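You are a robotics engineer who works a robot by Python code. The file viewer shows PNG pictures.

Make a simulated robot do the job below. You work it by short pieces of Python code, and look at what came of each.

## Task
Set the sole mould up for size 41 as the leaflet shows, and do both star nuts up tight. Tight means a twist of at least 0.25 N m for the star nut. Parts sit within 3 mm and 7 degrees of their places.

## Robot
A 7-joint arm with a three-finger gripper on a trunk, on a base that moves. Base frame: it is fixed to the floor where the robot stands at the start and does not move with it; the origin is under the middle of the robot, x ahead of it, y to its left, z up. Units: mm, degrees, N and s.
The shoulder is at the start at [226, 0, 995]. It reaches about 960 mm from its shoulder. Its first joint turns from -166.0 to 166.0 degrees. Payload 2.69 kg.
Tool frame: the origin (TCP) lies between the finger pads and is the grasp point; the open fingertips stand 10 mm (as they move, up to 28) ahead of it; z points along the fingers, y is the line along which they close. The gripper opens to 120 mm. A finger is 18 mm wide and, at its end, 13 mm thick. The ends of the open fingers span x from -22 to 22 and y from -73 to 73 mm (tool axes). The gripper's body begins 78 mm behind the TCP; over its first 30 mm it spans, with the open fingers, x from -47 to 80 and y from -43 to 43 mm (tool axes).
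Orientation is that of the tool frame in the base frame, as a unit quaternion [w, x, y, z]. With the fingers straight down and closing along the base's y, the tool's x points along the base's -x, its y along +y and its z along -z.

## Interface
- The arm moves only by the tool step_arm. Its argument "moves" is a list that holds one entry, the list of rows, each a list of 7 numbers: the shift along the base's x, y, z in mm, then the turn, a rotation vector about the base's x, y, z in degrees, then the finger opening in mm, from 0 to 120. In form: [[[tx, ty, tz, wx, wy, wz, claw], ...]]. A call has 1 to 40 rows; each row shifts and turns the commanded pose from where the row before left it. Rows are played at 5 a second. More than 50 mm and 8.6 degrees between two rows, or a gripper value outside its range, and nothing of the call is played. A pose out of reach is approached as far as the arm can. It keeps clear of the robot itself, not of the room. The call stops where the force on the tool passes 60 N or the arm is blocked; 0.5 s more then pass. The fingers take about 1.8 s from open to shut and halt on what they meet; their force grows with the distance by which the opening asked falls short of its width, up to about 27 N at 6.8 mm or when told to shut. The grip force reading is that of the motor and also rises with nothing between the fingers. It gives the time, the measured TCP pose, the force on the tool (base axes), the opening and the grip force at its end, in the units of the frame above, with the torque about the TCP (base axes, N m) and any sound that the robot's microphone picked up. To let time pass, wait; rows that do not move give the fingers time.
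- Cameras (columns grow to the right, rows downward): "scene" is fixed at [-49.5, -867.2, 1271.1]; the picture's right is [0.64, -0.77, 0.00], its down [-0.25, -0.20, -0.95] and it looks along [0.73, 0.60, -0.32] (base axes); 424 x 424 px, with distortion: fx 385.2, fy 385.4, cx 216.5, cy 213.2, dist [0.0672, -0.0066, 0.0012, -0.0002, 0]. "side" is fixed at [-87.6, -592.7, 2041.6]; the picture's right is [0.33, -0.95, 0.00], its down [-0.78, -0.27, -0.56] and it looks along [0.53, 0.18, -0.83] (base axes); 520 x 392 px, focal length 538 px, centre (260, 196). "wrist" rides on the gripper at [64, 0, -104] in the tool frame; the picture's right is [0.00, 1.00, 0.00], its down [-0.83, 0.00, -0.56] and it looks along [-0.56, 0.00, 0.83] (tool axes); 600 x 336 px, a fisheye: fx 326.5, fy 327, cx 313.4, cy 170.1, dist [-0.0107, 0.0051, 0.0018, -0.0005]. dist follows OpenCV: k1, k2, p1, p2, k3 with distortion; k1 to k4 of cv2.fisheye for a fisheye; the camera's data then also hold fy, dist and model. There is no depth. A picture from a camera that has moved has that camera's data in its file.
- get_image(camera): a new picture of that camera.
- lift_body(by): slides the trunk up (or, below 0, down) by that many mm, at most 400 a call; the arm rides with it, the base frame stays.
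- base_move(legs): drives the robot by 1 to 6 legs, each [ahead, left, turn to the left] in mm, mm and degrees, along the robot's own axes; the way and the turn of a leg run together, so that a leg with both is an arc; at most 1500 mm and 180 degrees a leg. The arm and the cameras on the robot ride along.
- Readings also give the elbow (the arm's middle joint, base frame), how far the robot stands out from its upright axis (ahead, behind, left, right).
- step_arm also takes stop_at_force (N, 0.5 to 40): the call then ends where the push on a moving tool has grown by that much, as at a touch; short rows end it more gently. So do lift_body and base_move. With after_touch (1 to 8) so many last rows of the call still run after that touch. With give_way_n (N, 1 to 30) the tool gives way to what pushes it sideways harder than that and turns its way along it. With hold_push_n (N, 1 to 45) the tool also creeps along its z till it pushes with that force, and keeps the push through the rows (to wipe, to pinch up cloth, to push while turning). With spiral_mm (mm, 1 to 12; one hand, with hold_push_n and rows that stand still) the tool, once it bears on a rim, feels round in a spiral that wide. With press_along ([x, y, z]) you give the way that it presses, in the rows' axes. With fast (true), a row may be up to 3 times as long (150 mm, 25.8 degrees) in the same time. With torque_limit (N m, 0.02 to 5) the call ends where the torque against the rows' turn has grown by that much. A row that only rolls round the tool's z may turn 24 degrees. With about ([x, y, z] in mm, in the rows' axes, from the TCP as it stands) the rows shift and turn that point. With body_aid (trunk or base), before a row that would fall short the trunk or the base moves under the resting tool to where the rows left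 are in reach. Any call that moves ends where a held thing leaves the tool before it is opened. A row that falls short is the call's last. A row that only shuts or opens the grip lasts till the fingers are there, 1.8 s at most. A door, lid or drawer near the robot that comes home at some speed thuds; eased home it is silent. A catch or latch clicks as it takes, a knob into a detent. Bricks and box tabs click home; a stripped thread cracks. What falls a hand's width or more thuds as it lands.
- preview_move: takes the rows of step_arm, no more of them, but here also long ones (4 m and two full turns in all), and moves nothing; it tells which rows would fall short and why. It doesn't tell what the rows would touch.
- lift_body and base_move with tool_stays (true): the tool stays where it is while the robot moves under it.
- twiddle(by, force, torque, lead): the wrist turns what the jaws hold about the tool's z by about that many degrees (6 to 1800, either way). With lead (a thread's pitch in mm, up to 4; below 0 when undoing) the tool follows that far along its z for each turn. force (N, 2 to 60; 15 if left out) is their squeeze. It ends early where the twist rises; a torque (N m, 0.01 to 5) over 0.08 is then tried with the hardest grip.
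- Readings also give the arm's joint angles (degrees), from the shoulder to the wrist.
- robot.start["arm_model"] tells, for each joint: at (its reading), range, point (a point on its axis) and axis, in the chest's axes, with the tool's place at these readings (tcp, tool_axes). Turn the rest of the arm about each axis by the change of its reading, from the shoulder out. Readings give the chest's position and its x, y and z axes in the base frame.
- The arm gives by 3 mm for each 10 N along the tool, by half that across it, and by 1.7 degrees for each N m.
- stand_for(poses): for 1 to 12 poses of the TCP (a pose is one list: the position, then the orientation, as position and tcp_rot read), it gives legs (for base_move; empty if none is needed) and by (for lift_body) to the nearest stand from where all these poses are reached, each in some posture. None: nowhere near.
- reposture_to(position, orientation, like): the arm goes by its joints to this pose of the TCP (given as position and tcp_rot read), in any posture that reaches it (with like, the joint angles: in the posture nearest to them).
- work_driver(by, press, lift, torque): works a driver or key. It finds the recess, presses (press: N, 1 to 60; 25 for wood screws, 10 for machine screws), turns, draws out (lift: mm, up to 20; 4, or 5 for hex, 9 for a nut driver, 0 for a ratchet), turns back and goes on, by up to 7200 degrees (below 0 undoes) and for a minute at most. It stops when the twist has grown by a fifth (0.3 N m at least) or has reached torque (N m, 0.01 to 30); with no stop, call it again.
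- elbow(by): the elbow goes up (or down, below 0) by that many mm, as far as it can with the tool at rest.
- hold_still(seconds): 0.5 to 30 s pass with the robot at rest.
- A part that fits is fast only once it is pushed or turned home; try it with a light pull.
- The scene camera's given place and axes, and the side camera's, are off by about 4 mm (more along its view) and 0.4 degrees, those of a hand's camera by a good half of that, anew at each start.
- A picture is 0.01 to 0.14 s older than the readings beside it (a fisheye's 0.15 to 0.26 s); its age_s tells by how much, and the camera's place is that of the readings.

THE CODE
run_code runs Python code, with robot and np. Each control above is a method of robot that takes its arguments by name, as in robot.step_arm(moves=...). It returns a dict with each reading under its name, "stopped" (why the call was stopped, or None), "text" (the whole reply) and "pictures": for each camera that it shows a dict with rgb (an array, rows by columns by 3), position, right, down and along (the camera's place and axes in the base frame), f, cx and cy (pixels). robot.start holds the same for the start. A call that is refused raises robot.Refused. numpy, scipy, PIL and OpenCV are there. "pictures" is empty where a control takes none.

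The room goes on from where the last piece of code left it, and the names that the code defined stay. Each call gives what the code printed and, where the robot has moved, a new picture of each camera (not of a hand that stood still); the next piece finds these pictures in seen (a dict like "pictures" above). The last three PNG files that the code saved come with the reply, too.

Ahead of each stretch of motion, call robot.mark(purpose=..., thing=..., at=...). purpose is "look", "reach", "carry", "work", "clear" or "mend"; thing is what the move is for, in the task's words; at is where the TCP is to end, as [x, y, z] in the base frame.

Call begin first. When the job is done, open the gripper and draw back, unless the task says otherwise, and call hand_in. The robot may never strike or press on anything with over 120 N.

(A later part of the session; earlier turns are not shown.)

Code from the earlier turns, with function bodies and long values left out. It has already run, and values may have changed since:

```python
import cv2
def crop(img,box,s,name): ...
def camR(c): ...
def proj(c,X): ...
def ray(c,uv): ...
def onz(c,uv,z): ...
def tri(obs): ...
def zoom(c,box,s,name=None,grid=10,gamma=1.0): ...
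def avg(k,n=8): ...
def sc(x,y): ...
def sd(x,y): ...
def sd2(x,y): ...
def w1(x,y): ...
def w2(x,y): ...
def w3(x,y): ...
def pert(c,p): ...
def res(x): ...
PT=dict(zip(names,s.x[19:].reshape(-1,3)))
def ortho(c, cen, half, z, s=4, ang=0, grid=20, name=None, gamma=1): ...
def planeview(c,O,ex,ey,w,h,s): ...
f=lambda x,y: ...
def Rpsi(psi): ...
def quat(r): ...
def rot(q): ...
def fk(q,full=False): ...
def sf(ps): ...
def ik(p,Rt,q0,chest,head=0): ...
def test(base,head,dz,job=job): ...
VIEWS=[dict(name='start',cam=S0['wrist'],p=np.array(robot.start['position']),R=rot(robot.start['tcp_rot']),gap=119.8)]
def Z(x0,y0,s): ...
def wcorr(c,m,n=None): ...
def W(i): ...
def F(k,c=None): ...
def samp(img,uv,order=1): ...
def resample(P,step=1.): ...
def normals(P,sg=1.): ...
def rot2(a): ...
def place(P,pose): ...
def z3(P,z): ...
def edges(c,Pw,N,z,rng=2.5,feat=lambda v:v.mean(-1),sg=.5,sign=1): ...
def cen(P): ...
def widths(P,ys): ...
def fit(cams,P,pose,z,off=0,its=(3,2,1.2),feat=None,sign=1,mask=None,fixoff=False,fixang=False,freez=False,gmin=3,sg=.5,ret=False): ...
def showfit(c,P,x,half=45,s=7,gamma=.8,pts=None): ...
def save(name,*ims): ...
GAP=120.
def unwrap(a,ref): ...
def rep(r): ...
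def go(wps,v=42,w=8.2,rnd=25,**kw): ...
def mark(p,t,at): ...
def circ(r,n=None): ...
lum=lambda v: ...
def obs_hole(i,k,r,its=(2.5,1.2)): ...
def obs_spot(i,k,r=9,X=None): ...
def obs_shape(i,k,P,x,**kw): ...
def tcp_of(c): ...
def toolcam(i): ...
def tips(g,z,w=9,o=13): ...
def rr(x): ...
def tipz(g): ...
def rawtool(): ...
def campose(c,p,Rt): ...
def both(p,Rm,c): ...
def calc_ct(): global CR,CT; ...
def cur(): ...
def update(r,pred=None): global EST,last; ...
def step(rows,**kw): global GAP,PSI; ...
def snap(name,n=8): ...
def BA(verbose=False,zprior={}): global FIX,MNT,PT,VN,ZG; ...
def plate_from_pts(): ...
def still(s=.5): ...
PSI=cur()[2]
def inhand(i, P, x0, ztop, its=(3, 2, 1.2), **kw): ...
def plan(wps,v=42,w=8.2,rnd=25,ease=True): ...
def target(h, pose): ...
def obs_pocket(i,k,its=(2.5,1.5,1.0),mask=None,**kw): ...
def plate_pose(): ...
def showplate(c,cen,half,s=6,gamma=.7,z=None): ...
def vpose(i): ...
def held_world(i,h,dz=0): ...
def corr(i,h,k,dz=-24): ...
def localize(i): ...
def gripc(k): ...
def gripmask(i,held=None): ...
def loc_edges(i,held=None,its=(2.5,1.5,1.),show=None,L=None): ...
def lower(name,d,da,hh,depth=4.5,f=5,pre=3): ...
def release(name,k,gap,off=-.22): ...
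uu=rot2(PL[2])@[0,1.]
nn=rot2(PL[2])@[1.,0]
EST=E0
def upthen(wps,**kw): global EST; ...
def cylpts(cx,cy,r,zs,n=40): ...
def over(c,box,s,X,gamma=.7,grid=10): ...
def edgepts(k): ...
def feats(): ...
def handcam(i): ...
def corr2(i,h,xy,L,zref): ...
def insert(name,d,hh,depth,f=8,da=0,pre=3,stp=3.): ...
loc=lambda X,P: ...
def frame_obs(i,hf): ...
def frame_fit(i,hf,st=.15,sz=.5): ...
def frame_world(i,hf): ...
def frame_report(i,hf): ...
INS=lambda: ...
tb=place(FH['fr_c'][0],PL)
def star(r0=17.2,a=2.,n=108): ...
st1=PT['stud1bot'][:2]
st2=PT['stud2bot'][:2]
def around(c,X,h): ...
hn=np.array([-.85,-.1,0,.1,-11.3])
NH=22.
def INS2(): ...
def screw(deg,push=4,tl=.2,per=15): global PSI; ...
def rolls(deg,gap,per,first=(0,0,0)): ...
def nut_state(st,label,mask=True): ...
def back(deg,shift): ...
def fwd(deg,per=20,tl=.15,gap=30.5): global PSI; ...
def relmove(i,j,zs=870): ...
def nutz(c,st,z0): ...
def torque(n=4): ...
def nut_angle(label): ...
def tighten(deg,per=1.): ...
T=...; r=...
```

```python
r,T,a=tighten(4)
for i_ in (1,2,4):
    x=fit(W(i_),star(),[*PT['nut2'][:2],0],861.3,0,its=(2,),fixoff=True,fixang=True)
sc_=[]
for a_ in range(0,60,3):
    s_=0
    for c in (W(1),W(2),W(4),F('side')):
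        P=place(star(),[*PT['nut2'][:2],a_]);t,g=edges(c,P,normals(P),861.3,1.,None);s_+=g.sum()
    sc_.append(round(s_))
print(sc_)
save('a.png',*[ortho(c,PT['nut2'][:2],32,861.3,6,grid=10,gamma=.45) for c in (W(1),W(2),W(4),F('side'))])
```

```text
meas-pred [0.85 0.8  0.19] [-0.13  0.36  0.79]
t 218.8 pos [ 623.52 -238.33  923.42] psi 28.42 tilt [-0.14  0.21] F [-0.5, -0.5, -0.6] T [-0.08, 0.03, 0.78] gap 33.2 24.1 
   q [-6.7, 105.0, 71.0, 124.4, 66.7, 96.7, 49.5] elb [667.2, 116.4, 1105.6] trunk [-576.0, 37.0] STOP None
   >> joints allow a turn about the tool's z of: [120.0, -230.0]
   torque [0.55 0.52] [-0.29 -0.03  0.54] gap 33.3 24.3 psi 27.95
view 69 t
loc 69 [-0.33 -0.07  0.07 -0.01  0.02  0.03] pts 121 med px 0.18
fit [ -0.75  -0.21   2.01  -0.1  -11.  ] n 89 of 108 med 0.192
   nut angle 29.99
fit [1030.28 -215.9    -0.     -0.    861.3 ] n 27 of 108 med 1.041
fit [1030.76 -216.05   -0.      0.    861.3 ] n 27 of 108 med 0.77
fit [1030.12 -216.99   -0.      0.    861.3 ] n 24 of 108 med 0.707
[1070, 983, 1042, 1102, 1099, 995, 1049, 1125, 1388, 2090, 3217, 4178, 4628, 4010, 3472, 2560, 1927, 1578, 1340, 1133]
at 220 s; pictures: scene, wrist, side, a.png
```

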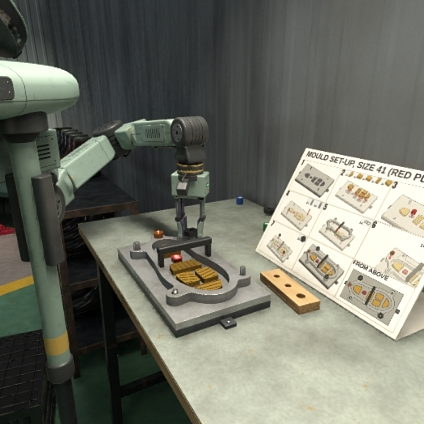

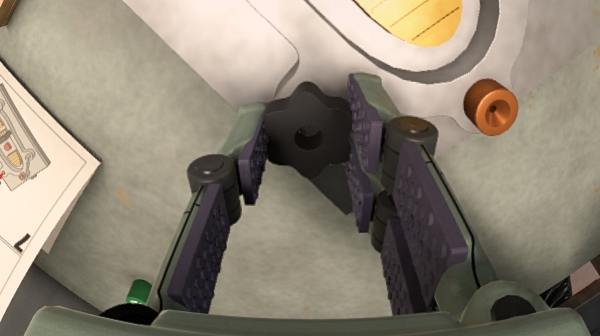

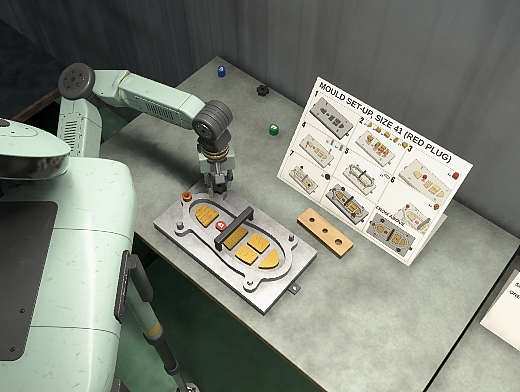

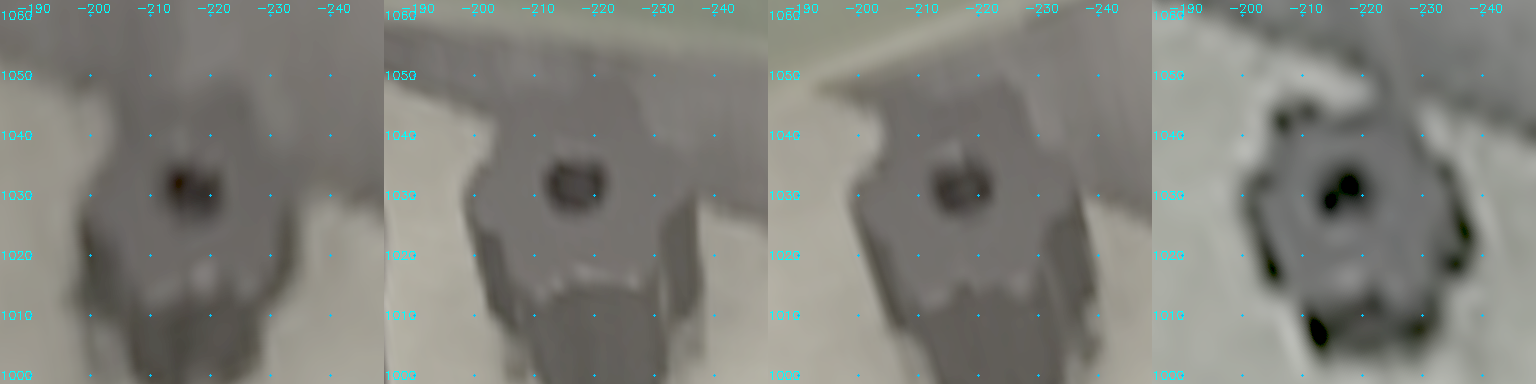

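```python
p=cur()[0];mark('clear','star nut',[p[0]+40,p[1],965])
step([[0,0,0,0,0,0,48]])
step(upthen([[p[0]+2,p[1],955,PSI,48],[p[0]+40,p[1]+3,965,PSI+10,48]],v=36,rnd=14))
X,e=tri([(W(7),np.array([355.5,275.5])),(W(11),np.array([232,265.5]))]);print('leg',X,e,X[:2]@nn)
for uv in [(112,57),(20,100)]: X=onz(W(15),np.array(uv,float),0);print('wall foot',X,X[:2]@nn)
xn2=fit([W(1),W(2),W(4)],star(),[1031,-217,36.5],861.3,0,its=(2,1.5),fixoff=True,gmin=1.5)
p=cur()[0];sh=np.array([35,-20.]);rows=[];pp=p;ps_=PSI
for q in [(*xn2[:2],935,96.5),(*xn2[:2],873,96.5),(*xn2[:2],920,96.5),(800,-270,985,130),(*st2,985,188),(*st2,922,188),(*st2,922,-110)]:
    q=np.array(q,float);q[:2]-=sh;rows.append([*(q[:3]-pp),0,0,q[3]-ps_,48]);pp=q[:3];ps_=q[3]
print(robot.preview_move(moves=[[[float(a) for a in b] for b in rows]])['text'])
S2={k:avg(k,2) for k in ['scene','side']}
save('a.png',over(F('scene',S2['scene']),np.array((120,210,220,265)),14,np.vstack([cylpts(*st1,19.3,[911]),cylpts(*tb,11.6,[902.5])]),gamma=.7))
```

```text
meas-pred [0.25 0.02 0.44] [-0.14  0.   -0.85]
t 220.5 pos [ 623.78 -238.37  923.43] psi 27.10 tilt [-0.12  0.1 ] F [1.1, 1.2, 0.0] T [0.0, 0.01, -0.01] gap 47.6 0.1 
   q [-6.6, 104.8, 70.9, 124.4, 66.8, 96.9, 50.7] elb [667.8, 115.9, 1101.5] trunk [-576.0, 37.0] STOP None
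   >> mean force: [0.03, 0.54, -0.26]
   >> joints allow a turn about the tool's z of: [120.0, -230.0]
6 every row is in reach
   meas-pred [-0.07 -0.04 -1.13] [-0.06  0.11  0.1 ]
t 222.2 pos [ 663.49 -235.42  964.38] psi 37.15 tilt [-0.05 -0.03] F [-0.7, -0.5, -0.2] T [0.01, -0.02, 0.01] gap 47.6 0.0 
   q [-7.6, 108.0, 69.0, 115.8, 64.2, 99.8, 48.4] elb [662.2, 116.3, 1121.2] trunk [-576.0, 37.0] STOP None
   >> joints allow a turn about the tool's z of: [130.0, -220.0]
leg [ 278.95 -180.24  760.26] [array([ 0. , -0.5]), array([-0. ,  0.5])] 325.67558523895906
wall foot [1366.29  546.95   -0.  ] 1069.5258085363473
wall foot [1687.04 1064.17    0.  ] 1177.6670079404441
fit [1030.94 -217.09   36.77    0.    861.3 ] n 269 of 324 med 0.317
every row is in reach
at 222 s; pictures: scene, wrist, side, a.png
```

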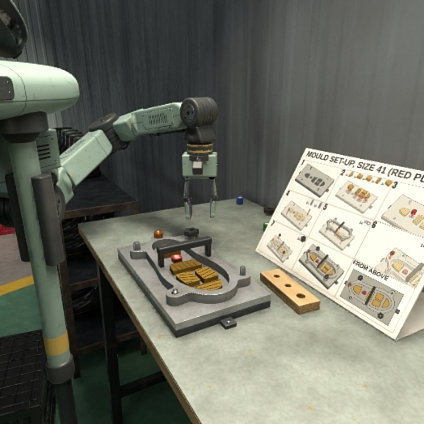

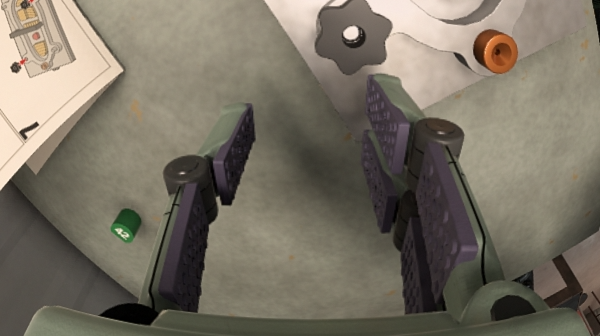

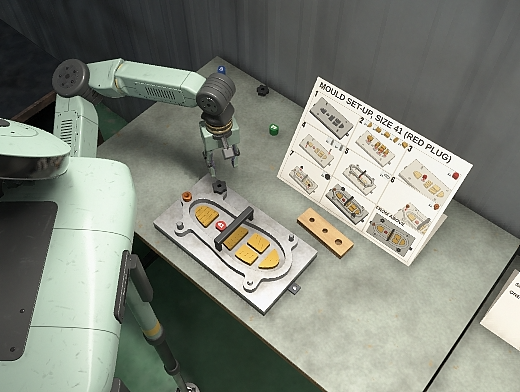

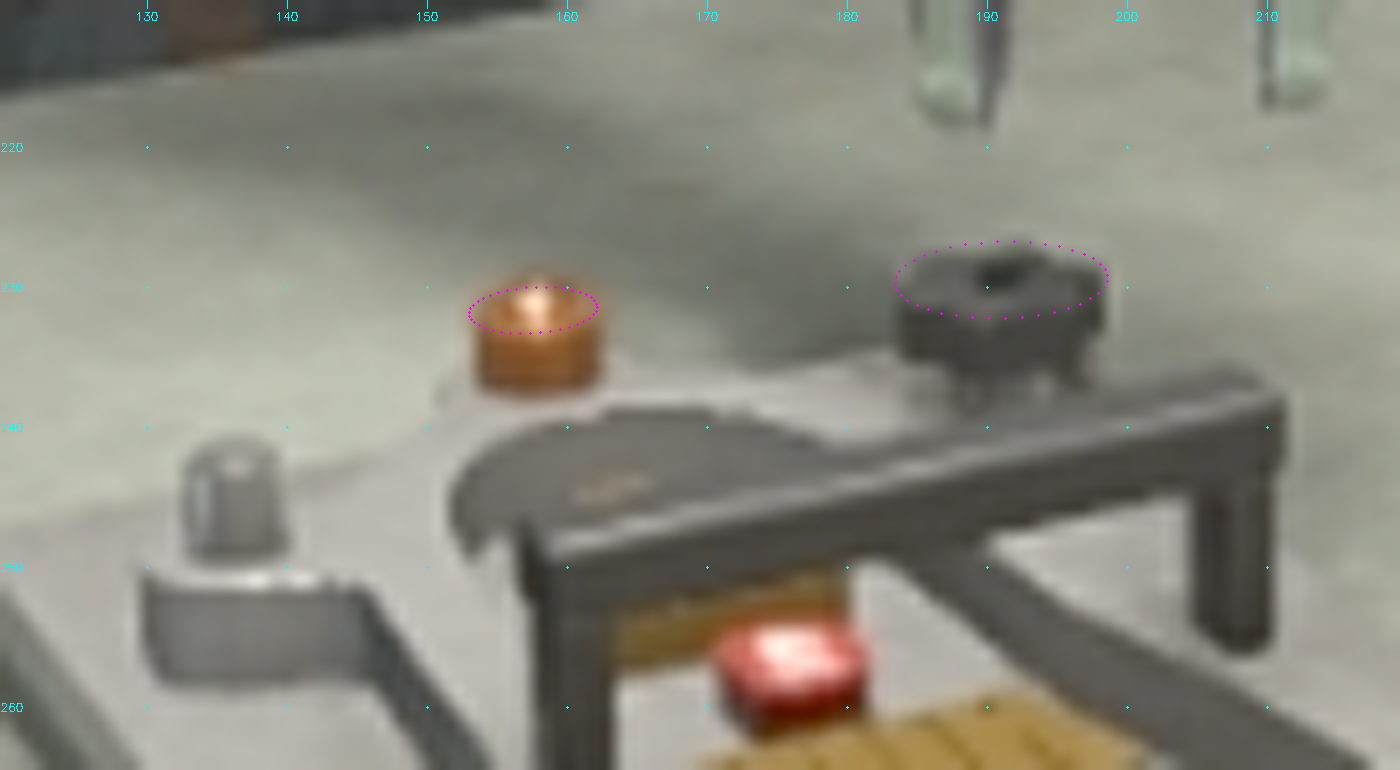

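```python
g=xn2[:2];tz=873.5;ps=96.7
mark('reach','star nut',[*g,tz])
leg=rot2(-19.5)@sh
r=robot.base_move(legs=[[float(leg[0]),float(leg[1]),0]]);update(r);PSI=unwrap(cur()[2],PSI);rep(r);print(r['chest position'])
assert not r['stopped']
go([[g[0]-45,g[1]-4,935,ps-3,50],[*g,908,ps,50],[*g,tz,ps,50]],v=36,rnd=18)
still();v=snap('nut2 around');p=cur()[0]
h=fit(handcam(-1),star(),[0,0,0],861.5-p[2],0,its=(4,3,1.5,1.2))
save('a.png',showfit(handcam(-1),star(),h,32,10,gamma=.5))
```

```text
t 223.3 pos [ 697.89 -255.91  963.41] psi 37.19 tilt [-0.07 -0.06] F [0.7, 0.3, 0.1] T [-0.01, 0.02, -0.03] gap 47.6 0.1 
   q [-7.6, 108.0, 69.0, 115.8, 64.2, 99.8, 48.4] elb [692.2, 97.4, 1120.9] trunk [-576.0, 37.0] STOP None
[283.2, -59.9, 998.4]
   meas-pred [-0.82  1.98  2.41] [-1.36 -1.17 -0.78]
t 226.3 pos [1030.12 -215.11  875.91] psi 95.94 tilt [ 1.16 -1.37] F [-5.7, 3.5, 4.5] T [-0.71, -0.76, -0.4] gap 51.3 0.0 
   q [10.3, 101.2, 91.7, 49.2, 80.1, 94.3, 43.7] elb [731.2, -7.3, 1069.7] trunk [-576.0, 37.0] STOP None
   >> joints allow a turn about the tool's z of: [120.0, -220.0]
t 226.8 pos [1030.13 -215.25  875.53] psi 95.95 tilt [ 1.17 -1.39] F [-5.1, 3.9, 3.6] T [-0.68, -0.7, -0.4] gap 51.3 0.1 
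   q [10.3, 101.1, 91.7, 49.3, 80.1, 94.2, 43.6] elb [731.2, -7.3, 1069.7] trunk [-576.0, 37.0] STOP None
   >> mean force: [-5.11, 3.69, 3.22]
view 70 nut2 around
fit [ -1.69  -0.85  -0.85   0.01 -14.03] n 104 of 108 med 0.115
at 227 s; pictures: scene, wrist, side, a.png
```

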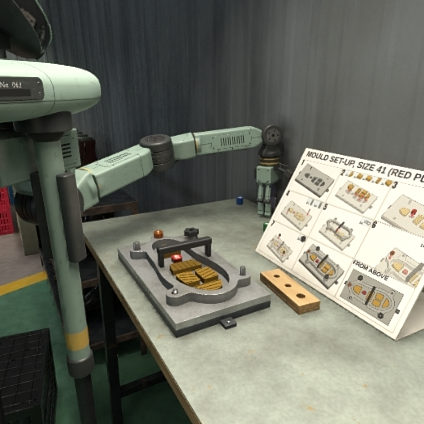

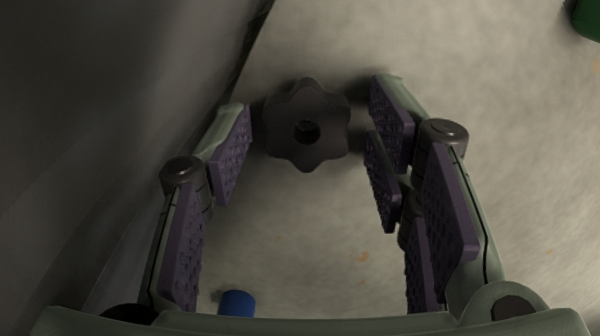

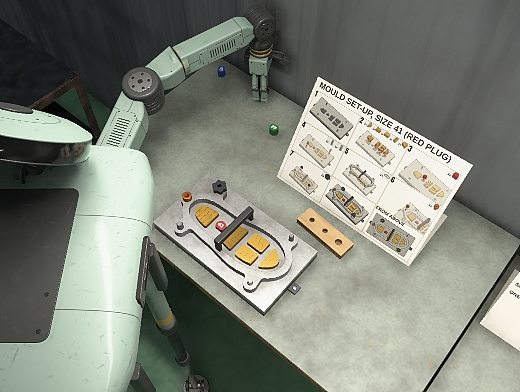

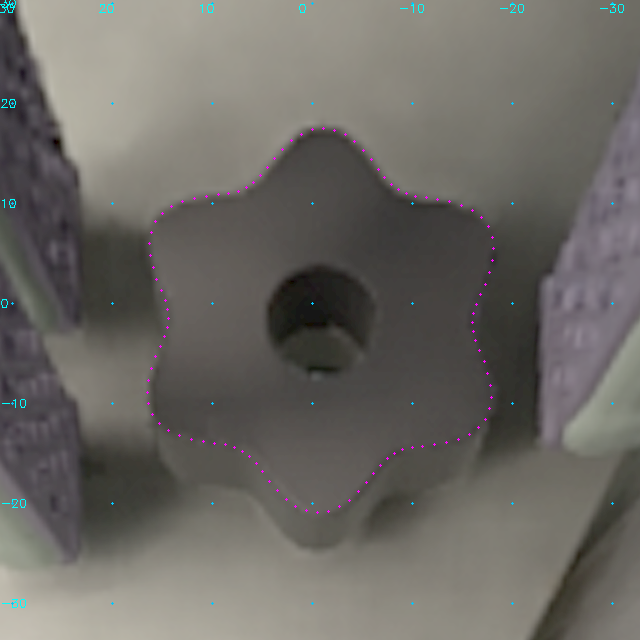

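```python
mark('mend','star nut',[1025.5,-217.2,873.5])
step([[-5.5,-.1,0,0,0,-5.7,51]]);still();v=snap('nut2 around2');p=cur()[0]
h=fit(handcam(-1),star(),[0,-5.5,5],861.5-p[2],0,its=(3,1.5,1.2))
save('a.png',showfit(handcam(-1),star(),h,32,10,gamma=.5))
```

```text
meas-pred [ 0.89 -1.38 -1.  ] [1.31 0.77 0.53]
t 227.5 pos [1025.52 -216.73  874.53] psi 90.76 tilt [ 0.26 -0.19] F [-0.6, -0.3, 1.0] T [-0.04, 0.0, 0.02] gap 51.3 0.1 
   q [10.6, 101.2, 92.0, 49.6, 80.2, 95.4, 48.1] elb [730.5, -8.2, 1068.7] trunk [-576.0, 37.0] STOP None
   >> joints allow a turn about the tool's z of: [120.0, -220.0]
t 228.0 pos [1025.78 -216.5   874.87] psi 90.89 tilt [ 0.13 -0.06] F [0.5, 0.5, -0.1] T [0.02, 0.01, 0.02] gap 51.3 0.0 
   q [10.8, 101.2, 92.0, 49.3, 80.2, 95.6, 48.2] elb [730.5, -5.7, 1067.5] trunk [-576.0, 37.0] STOP None
   >> mean force: [-0.13, 0.06, 0.07]
view 71 nut2 around2
fit [ -0.33  -6.57   4.39  -0.04 -13.37] n 90 of 108 med 0.105
at 228 s; pictures: scene, wrist, side, a.png
```

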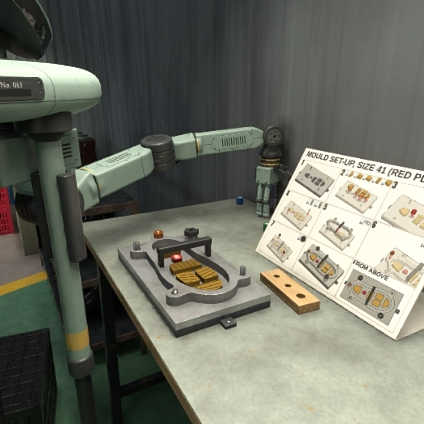

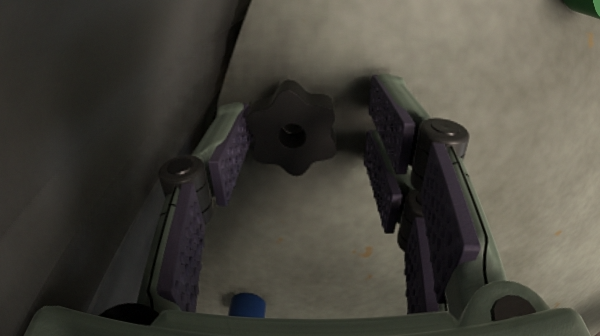

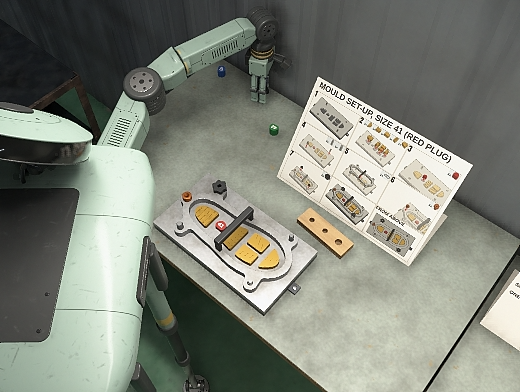

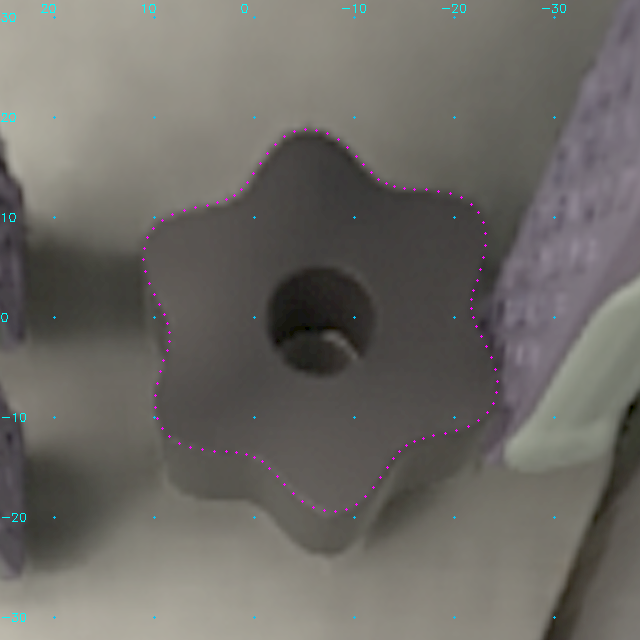

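```python
print(cur(), PSI, GAP)
v=snap('a.png')
```

```text
(array([1025.78, -216.5 ,  874.87]), Rotation.from_matrix(array([[ 0.02, -1.  ,  0.  ],
                            [-1.  , -0.02, -0.  ],
                            [ 0.  , -0.  , -1.  ]])), np.float64(90.88998761900451)) 90.75923844214931 51
view 72 a.png
at 228 s; pictures: none, as the robot has not moved
```

```python
mark('reach','star nut',list(cur()[0]))
step([[0,0,0,0,0,0,0]]);still()
hn1=np.array(hn).copy()
v=snap('nut2 grip');ZGR=cur()[0][2];hn=fit(handcam(-1),star(),[0,0,0],861.3-ZGR,0,its=(3,1.5,1.2));print(hn,hn1,ZGR)
im=zoom(VIEWS[-1]['cam'],(0,0,600,336),2.5,None,grid=0,gamma=.7)
c=wcorr(campose(VIEWS[-1]['raw'],np.zeros(3),Rpsi(0)),MNT)
for u in proj(c,z3(place(star(),hn),hn[4]))[::2]: cv2.circle(im,tuple(((u+.5)*2.5).round().astype(int).tolist()),1,(0,255,255),-1)
save('b.png',im)
```

```text
meas-pred [-0.01  0.01  0.11] [0.01 0.   0.01]
t 228.9 pos [1025.77 -216.5   874.93] psi 90.89 tilt [ 0.13 -0.06] F [0.1, -0.7, 0.1] T [0.01, -0.01, 0.0] gap 32.9 27.0 
   q [10.8, 101.2, 92.0, 49.3, 80.2, 95.6, 48.2] elb [730.5, -5.7, 1067.5] trunk [-576.0, 37.0] STOP None
   >> mean force: [0.24, -0.15, 0.21]
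   >> joints allow a turn about the tool's z of: [120.0, -220.0]
t 229.4 pos [1025.82 -216.5   874.97] psi 90.90 tilt [ 0.13 -0.06] F [-0.3, 0.0, 0.6] T [0.03, -0.02, 0.02] gap 32.9 27.4 
   q [10.8, 101.2, 92.0, 49.3, 80.2, 95.6, 48.2] elb [730.5, -5.7, 1067.5] trunk [-576.0, 37.0] STOP None
   >> mean force: [-0.37, 0.2, -0.26]
view 73 nut2 grip
fit [  0.49  -0.04   0.11  -0.01 -13.67] n 99 of 108 med 0.168
[  0.49  -0.04   0.11  -0.01 -13.67] [ -0.75  -0.1    0.     0.1  -11.3 ] 874.9748351370779
at 229 s; pictures: scene, wrist, side, b.png
```

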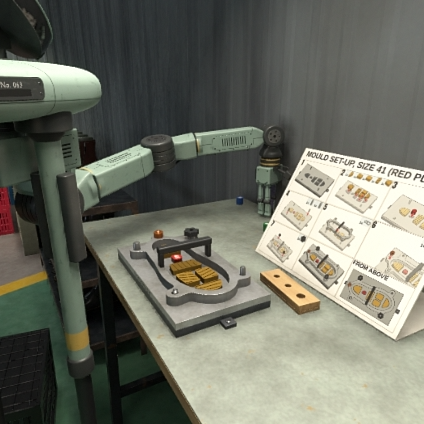

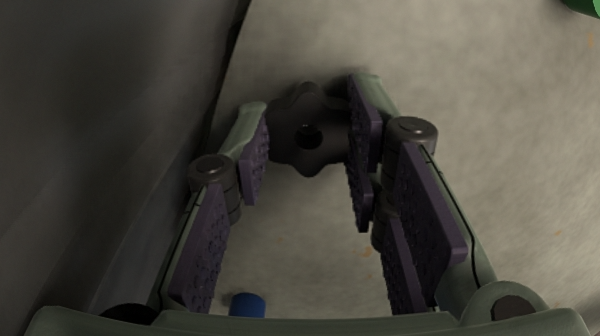

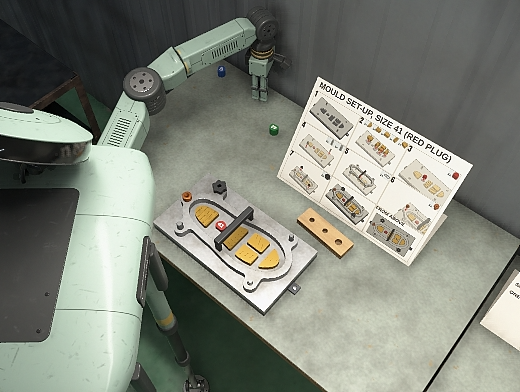

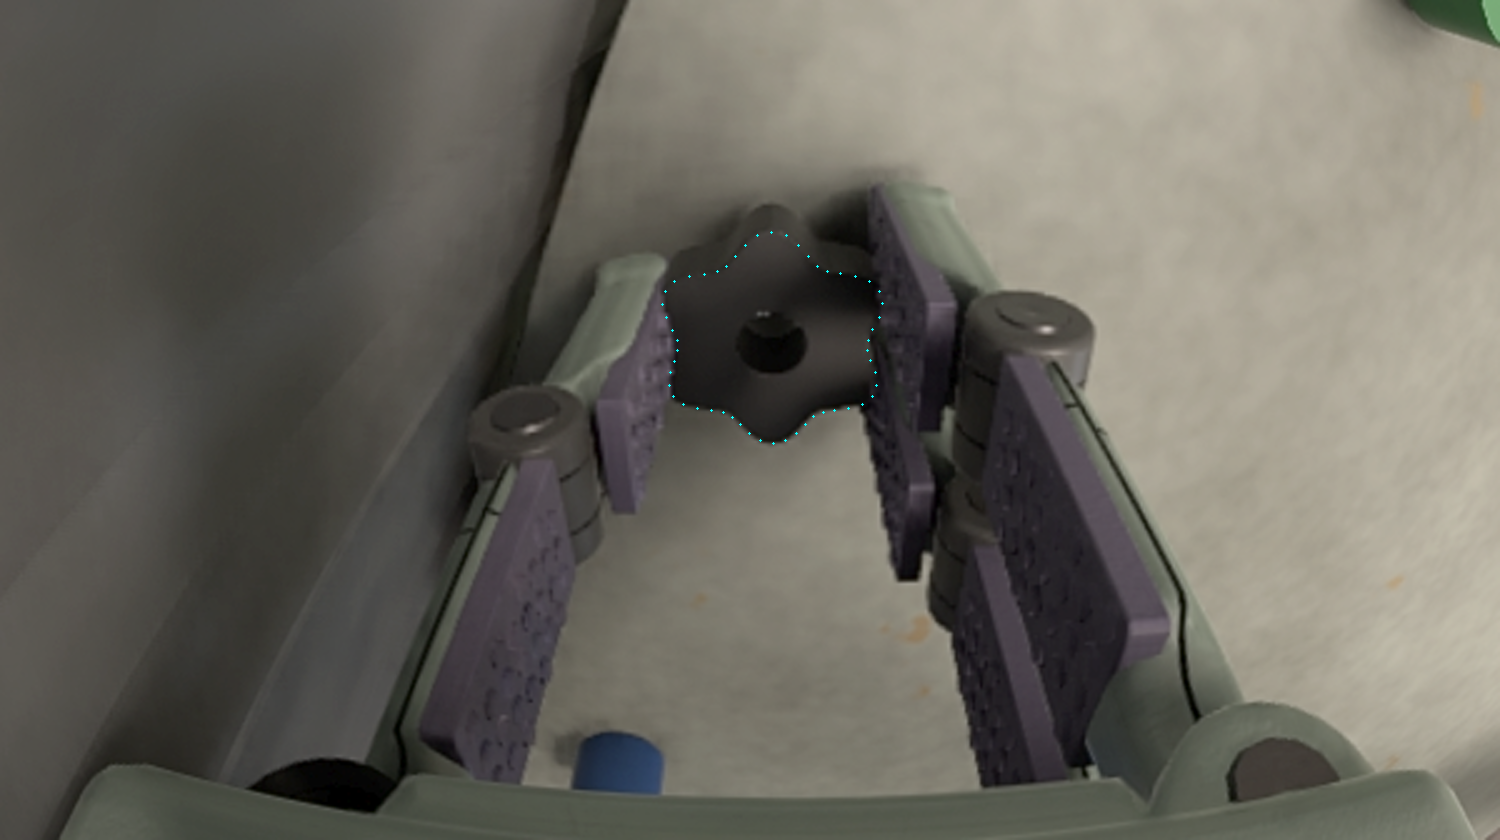

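```python
ps=188.;t=st2[:2]-rot2(ps)@hn[:2];print(t)
mark('carry','star nut',[t[0],t[1],ZGR+63])
rows=[[-1,.4,5,0,0,0,0],[-7,2.8,12,0,0,0,0]];E0=EST;EST=(EST[0]+[-8,3.2,17],EST[1])
try: rows+=plan([[950,-195,945,90.7,0],[790,-240,990,114,0],[t[0]+45,t[1]+18,990,ps-6,0],[t[0],t[1],972,ps,0],[t[0],t[1],ZGR+63,ps,0]],v=40)
finally: EST=E0
P=cur()[0]+np.cumsum(np.array(rows)[:,:3],0);print(np.c_[P,PSI+np.cumsum(np.array(rows)[:,5]),P[:,:2]@nn[:2],P[:,:2]@uu[:2]].round(0))
tx=robot.preview_move(moves=[rows])['text'];print(tx);assert 'every row' in tx
step(rows);still();snap('nut2 hover');loc_edges(-1,(star(),hn,22),L=INS2(),show='b.png')
h=fit(handcam(-1),star(),hn[:3],hn[4],0,its=(1.5,1.2));d,hh=corr2(-1,hn,st2,NH,895.5)
```

```text
[ 405.18 -398.78]
[[1025. -216.  880.   91. 1032.  176.]
 [1018. -213.  892.   91. 1025.  176.]
 [1006. -210.  901.   91. 1013.  175.]
 [ 984. -204.  919.   91.  990.  172.]
 [ 953. -197.  941.   91.  959.  167.]
 [ 917. -204.  954.   95.  928.  147.]
 [ 881. -214.  964.  101.  898.  125.]
 [ 845. -224.  974.  106.  869.  102.]
 [ 809. -235.  985.  111.  839.   79.]
 [ 773. -247.  990.  117.  810.   54.]
 [ 737. -262.  990.  125.  782.   27.]
 [ 701. -277.  990.  132.  754.    0.]
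 [ 666. -292.  990.  139.  726.  -26.]
 [ 630. -306.  990.  146.  698.  -53.]
 [ 594. -321.  990.  153.  670.  -80.]
 [ 558. -336.  990.  160.  642. -107.]
 [ 522. -351.  990.  168.  615. -134.]
 [ 486. -366.  990.  175.  587. -161.]
 [ 451. -381.  988.  182.  559. -188.]
 [ 417. -394.  975.  186.  532. -213.]
 [ 405. -399.  952.  188.  524. -222.]
 [ 405. -399.  938.  188.  523. -222.]]
every row is in reach
   meas-pred [-1.54  1.63 -1.26] [-0.09  0.2  -0.07]
t 234.3 pos [ 403.64 -397.15  936.72] psi 187.93 tilt [-0.2  -0.09] F [-0.4, 0.3, 0.0] T [-0.01, 0.02, -0.01] gap 32.9 27.1 
   q [38.6, 110.3, 72.0, 122.3, 63.4, 93.2, -153.4] elb [684.5, -167.9, 1133.7] trunk [-576.0, 37.0] STOP None
   >> joints allow a turn about the tool's z of: [330.0, -20.0]
t 234.8 pos [ 403.82 -397.12  937.2 ] psi 187.92 tilt [-0.18 -0.08] F [-0.4, 0.6, 0.2] T [0.0, 0.01, 0.0] gap 32.9 27.0 
   q [38.6, 110.3, 72.0, 122.2, 63.3, 93.2, -153.3] elb [682.2, -165.1, 1133.5] trunk [-576.0, 37.0] STOP None
   >> mean force: [0.06, -0.12, -0.76]
view 74 nut2 hover
loc 74 [ 0.04  0.1  -0.06  0.01 -0.01 -0.01] pts 25 med px 0.14
fit [  0.35  -0.19   0.45   0.02 -13.67] n 101 of 108 med 0.189
bottom [ 403.28 -397.07  901.45] above 6.0 corr [ 1.41 -1.74]
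at 235 s; pictures: scene, wrist, side, b.png
```

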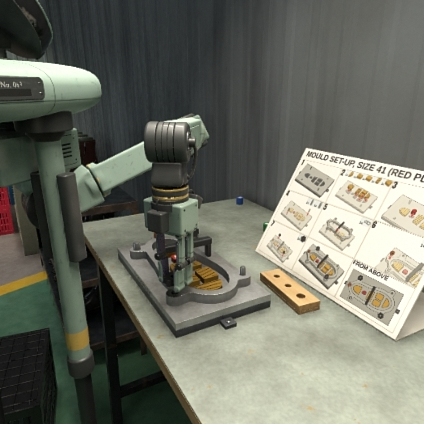

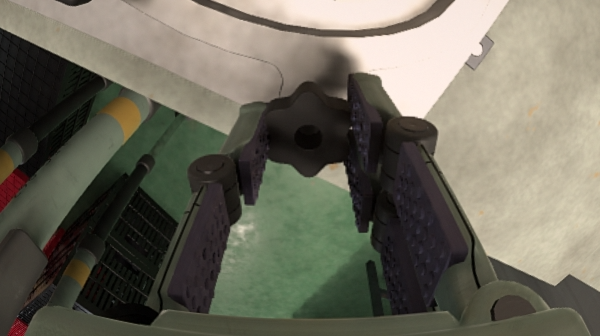

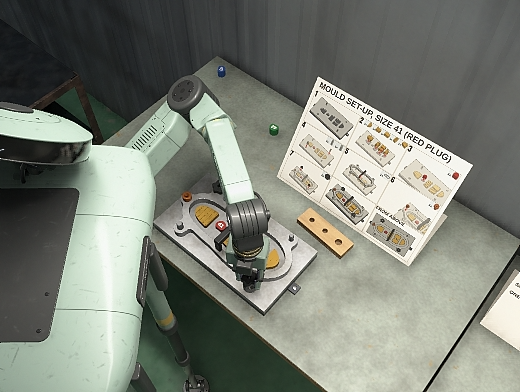

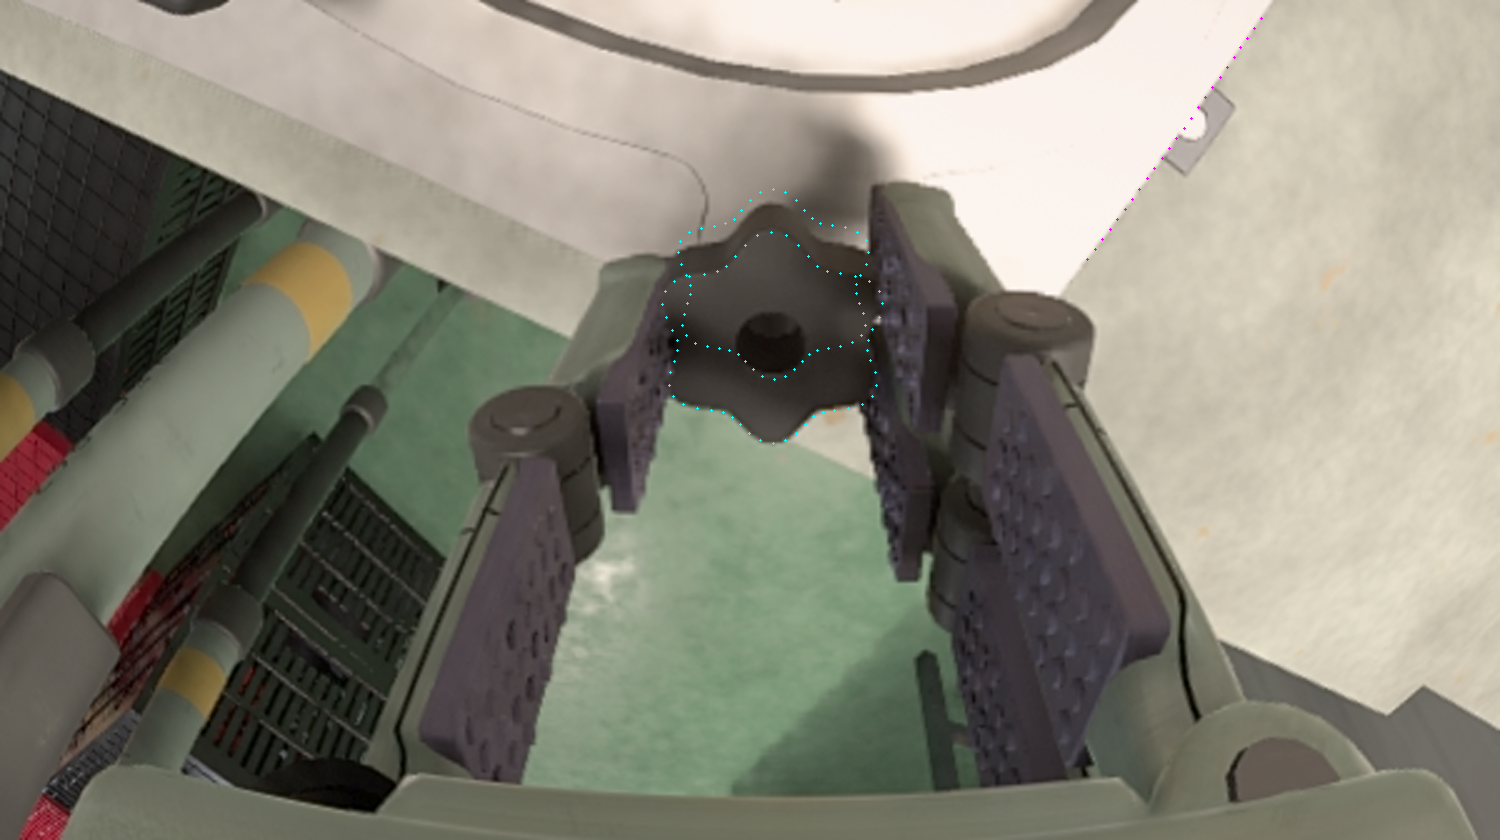

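```python
ims=[]
cen=(440,-400);half=(80,90);s=4
def mk(im,xy,r):
    U=(half[1]-(xy[1]-cen[1]))*s;V=(half[0]-(xy[0]-cen[0]))*s;cv2.circle(im,(int(round(U)),int(round(V))),int(r*s),(255,0,255),1)
for i,z in [(74,889),(46,889),(74,869),(28,869),(43,869),(12,869)]:
    im=ortho(W(i),cen,half,z,s=s);mk(im,st2,4);cv2.putText(im,'%d z%d'%(i,z),(300,40),0,.8,(255,255,0),2);ims.append(im)
save('a.png',np.vstack([np.hstack(ims[:2]),np.hstack(ims[2:4])]));save('b.png',np.hstack(ims[4:]))
for f in feats(): print(f[0],f[1].shape,f[1][0],f[1][-1],f[3],f[5])
```

```text
heel (184, 2) [ 566.08 -253.06] [ 565.84 -253.99] 879.2112262099456 0.5
plug (85, 2) [ 544.06 -280.39] [ 543.51 -281.18] 879.2112262099456 0.5
mid (195, 2) [ 542.44 -343.67] [ 542.04 -344.49] 879.2112262099456 0.5
far (160, 2) [ 532.38 -394.28] [ 532.01 -395.18] 879.2112262099456 0.5
near (159, 2) [ 498.51 -354.29] [ 498.02 -355.14] 879.2112262099456 0.5
toe (157, 2) [ 513.54 -424.59] [ 513.12 -425.43] 879.2112262099456 0.5
faredge (119, 2) [ 547.38 -518.82] [ 677.53 -189.61] 869.0112262099456 1
nearedge (119, 2) [ 357.44 -443.73] [ 487.58 -114.52] 869.0112262099456 1
leftedge (65, 2) [ 496.43 -107.91] [ 674.99 -178.5 ] 869.0112262099456 1
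rightedge (65, 2) [ 360.7  -451.26] [ 539.25 -521.84] 869.0112262099456 1
at 235 s; pictures: a.png, b.png
```

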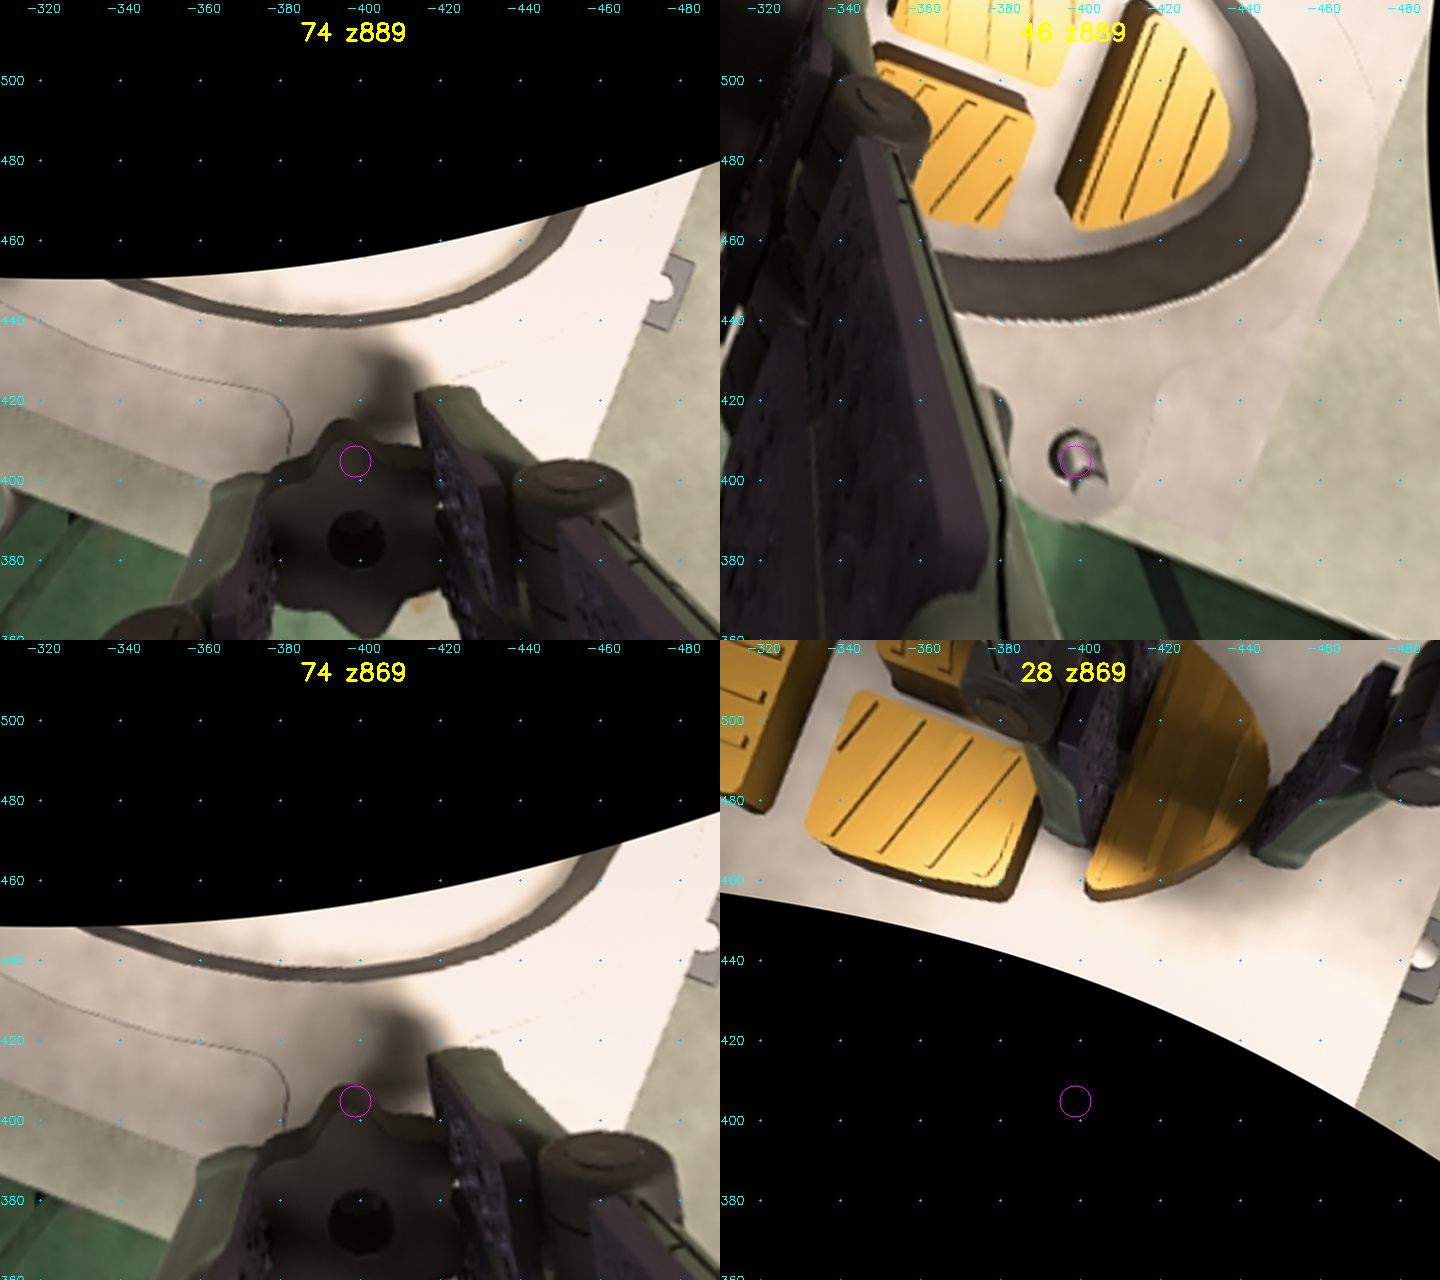

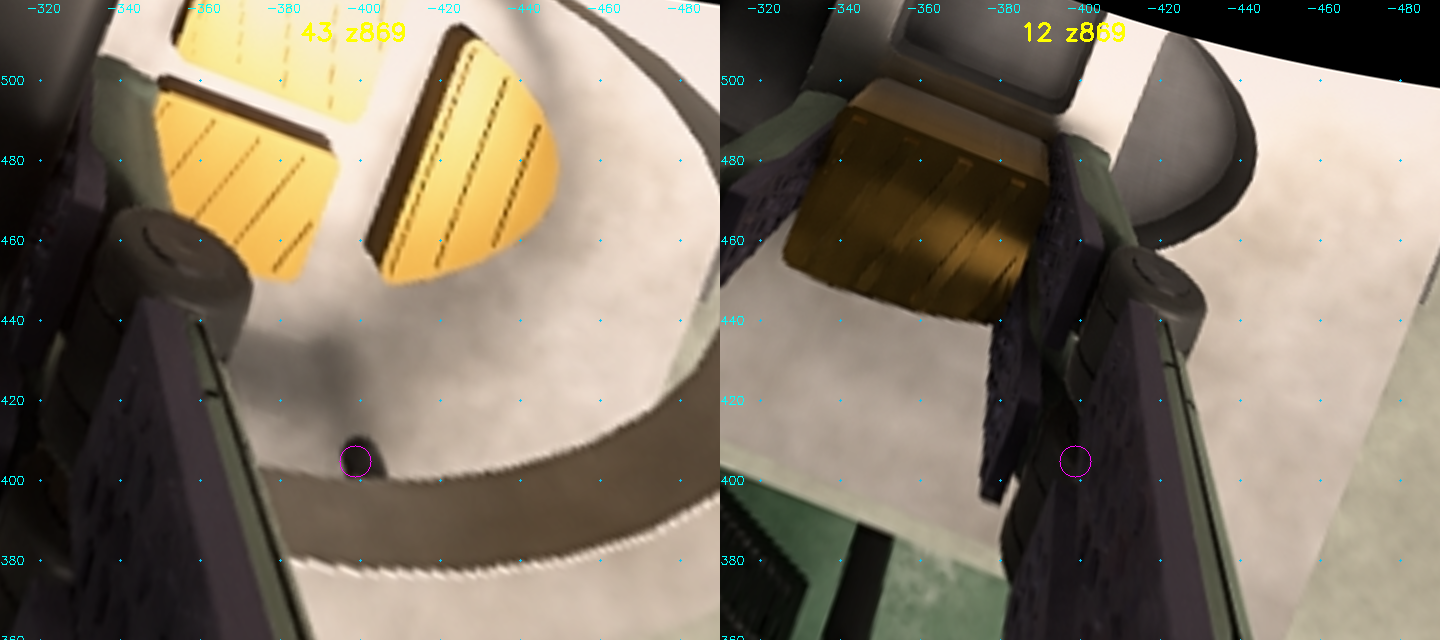

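```python
ys=np.arange(-378,-442,-2.);x0=np.interp(-ys,[378,390,400,410,420,430,440],[440,438.5,438.4,439.3,441.3,445,451.5])
Pw=np.c_[x0,ys];N=np.tile([1.,0],(len(ys),1))
for i in (74,46):
    for z,sg in ((889,-1),(869,1)):
        t_,g=edges(W(i),Pw,N,z,3,sign=sg);print(i,z,(x0+t_)[::3].round(1),np.median(t_).round(2))
fe={f[0]:f for f in feats()}
pk=lambda v:v[...,0]+v[...,2]-2*v[...,1]
for i in (74,0,1,11,12,13,14,21,22,35,36):
    for k in ('nearedge','rightedge'):
        f=fe[k];m=gripmask(i,None);uv=proj(W(i),z3(f[1],869));t_,g=edges(W(i),f[1],f[2],869,3,feat=pk,sign=-1,sg=.8);ok=g>2
        ok[ok]=m[uv[ok,1].round().astype(int),uv[ok,0].round().astype(int)]==0
        ok&=np.linalg.norm(f[1]-st2,axis=1)<110
        if ok.sum()>3: print(i,k,ok.sum(),np.median(t_[ok]).round(2),np.std(t_[ok]).round(2),f[2][0])
print([ (i,VN[i].round(2)) for i in (46,43,44,45)])
ims=[];cen=st2;half=(18,18);s=12
for i,z in [(0,869),(0,895.5),(43,869),(44,869),(46,889),(46,895.5),(35,869),(35,895.5),(21,869)]:
    im=ortho(W(i),cen,half,z,s=s,grid=5,gamma=.8);mk(im,st2,5);cv2.putText(im,'%d z%d'%(i,z),(200,60),0,.8,(255,255,0),2);ims.append(im)
save('a.png',np.vstack([np.hstack(ims[k:k+3]) for k in (0,3,6)]))
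```

```text
74 889 [438.8 438.4 438.1 438.  438.6 439.4 440.3 441.8 443.7 446.1 449.2] -0.2
74 869 [438.9 438.4 438.3 438.2 438.8 439.6 440.5 442.  443.9 446.2 449.4] -0.0
46 889 [440.7 440.2 440.  439.9 440.5 441.3 442.1 443.7 445.6 448.1 451.4] 1.75
46 869 [439.7 439.4 439.1 439.  439.5 440.3 441.3 442.9 444.7 447.2 450.2] 0.85
74 nearedge 24 0.3 0.08 [-0.93  0.37]
74 rightedge 14 0.2 0.06 [-0.37 -0.93]
0 nearedge 20 0.45 0.12 [-0.93  0.37]
0 rightedge 24 0.65 0.31 [-0.37 -0.93]
11 nearedge 22 -0.1 0.12 [-0.93  0.37]
11 rightedge 25 0.2 1.09 [-0.37 -0.93]
12 nearedge 22 0.1 0.13 [-0.93  0.37]
12 rightedge 26 0.15 0.57 [-0.37 -0.93]
13 nearedge 22 0.1 0.14 [-0.93  0.37]
13 rightedge 26 0.1 0.48 [-0.37 -0.93]
14 nearedge 22 0.2 0.09 [-0.93  0.37]
14 rightedge 23 0.2 0.5 [-0.37 -0.93]
21 rightedge 26 0.2 0.15 [-0.37 -0.93]
22 rightedge 14 -0.0 0.17 [-0.37 -0.93]
35 nearedge 52 -0.1 0.2 [-0.93  0.37]
35 rightedge 13 0.5 0.07 [-0.37 -0.93]
36 nearedge 26 -1.8 0.71 [-0.93  0.37]
36 rightedge 9 0.3 0.06 [-0.37 -0.93]
[(46, array([-0.08,  0.29, -0.83,  0.08, -0.03,  0.18])), (43, array([-0.43,  0.44, -0.35,  0.09,  0.02,  0.16])), (44, array([ 0.28,  0.61, -0.79,  0.1 , -0.06,  0.14])), (45, array([ 0.41,  0.09, -1.04,  0.05, -0.08,  0.15]))]
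at 235 s; pictures: a.png
```

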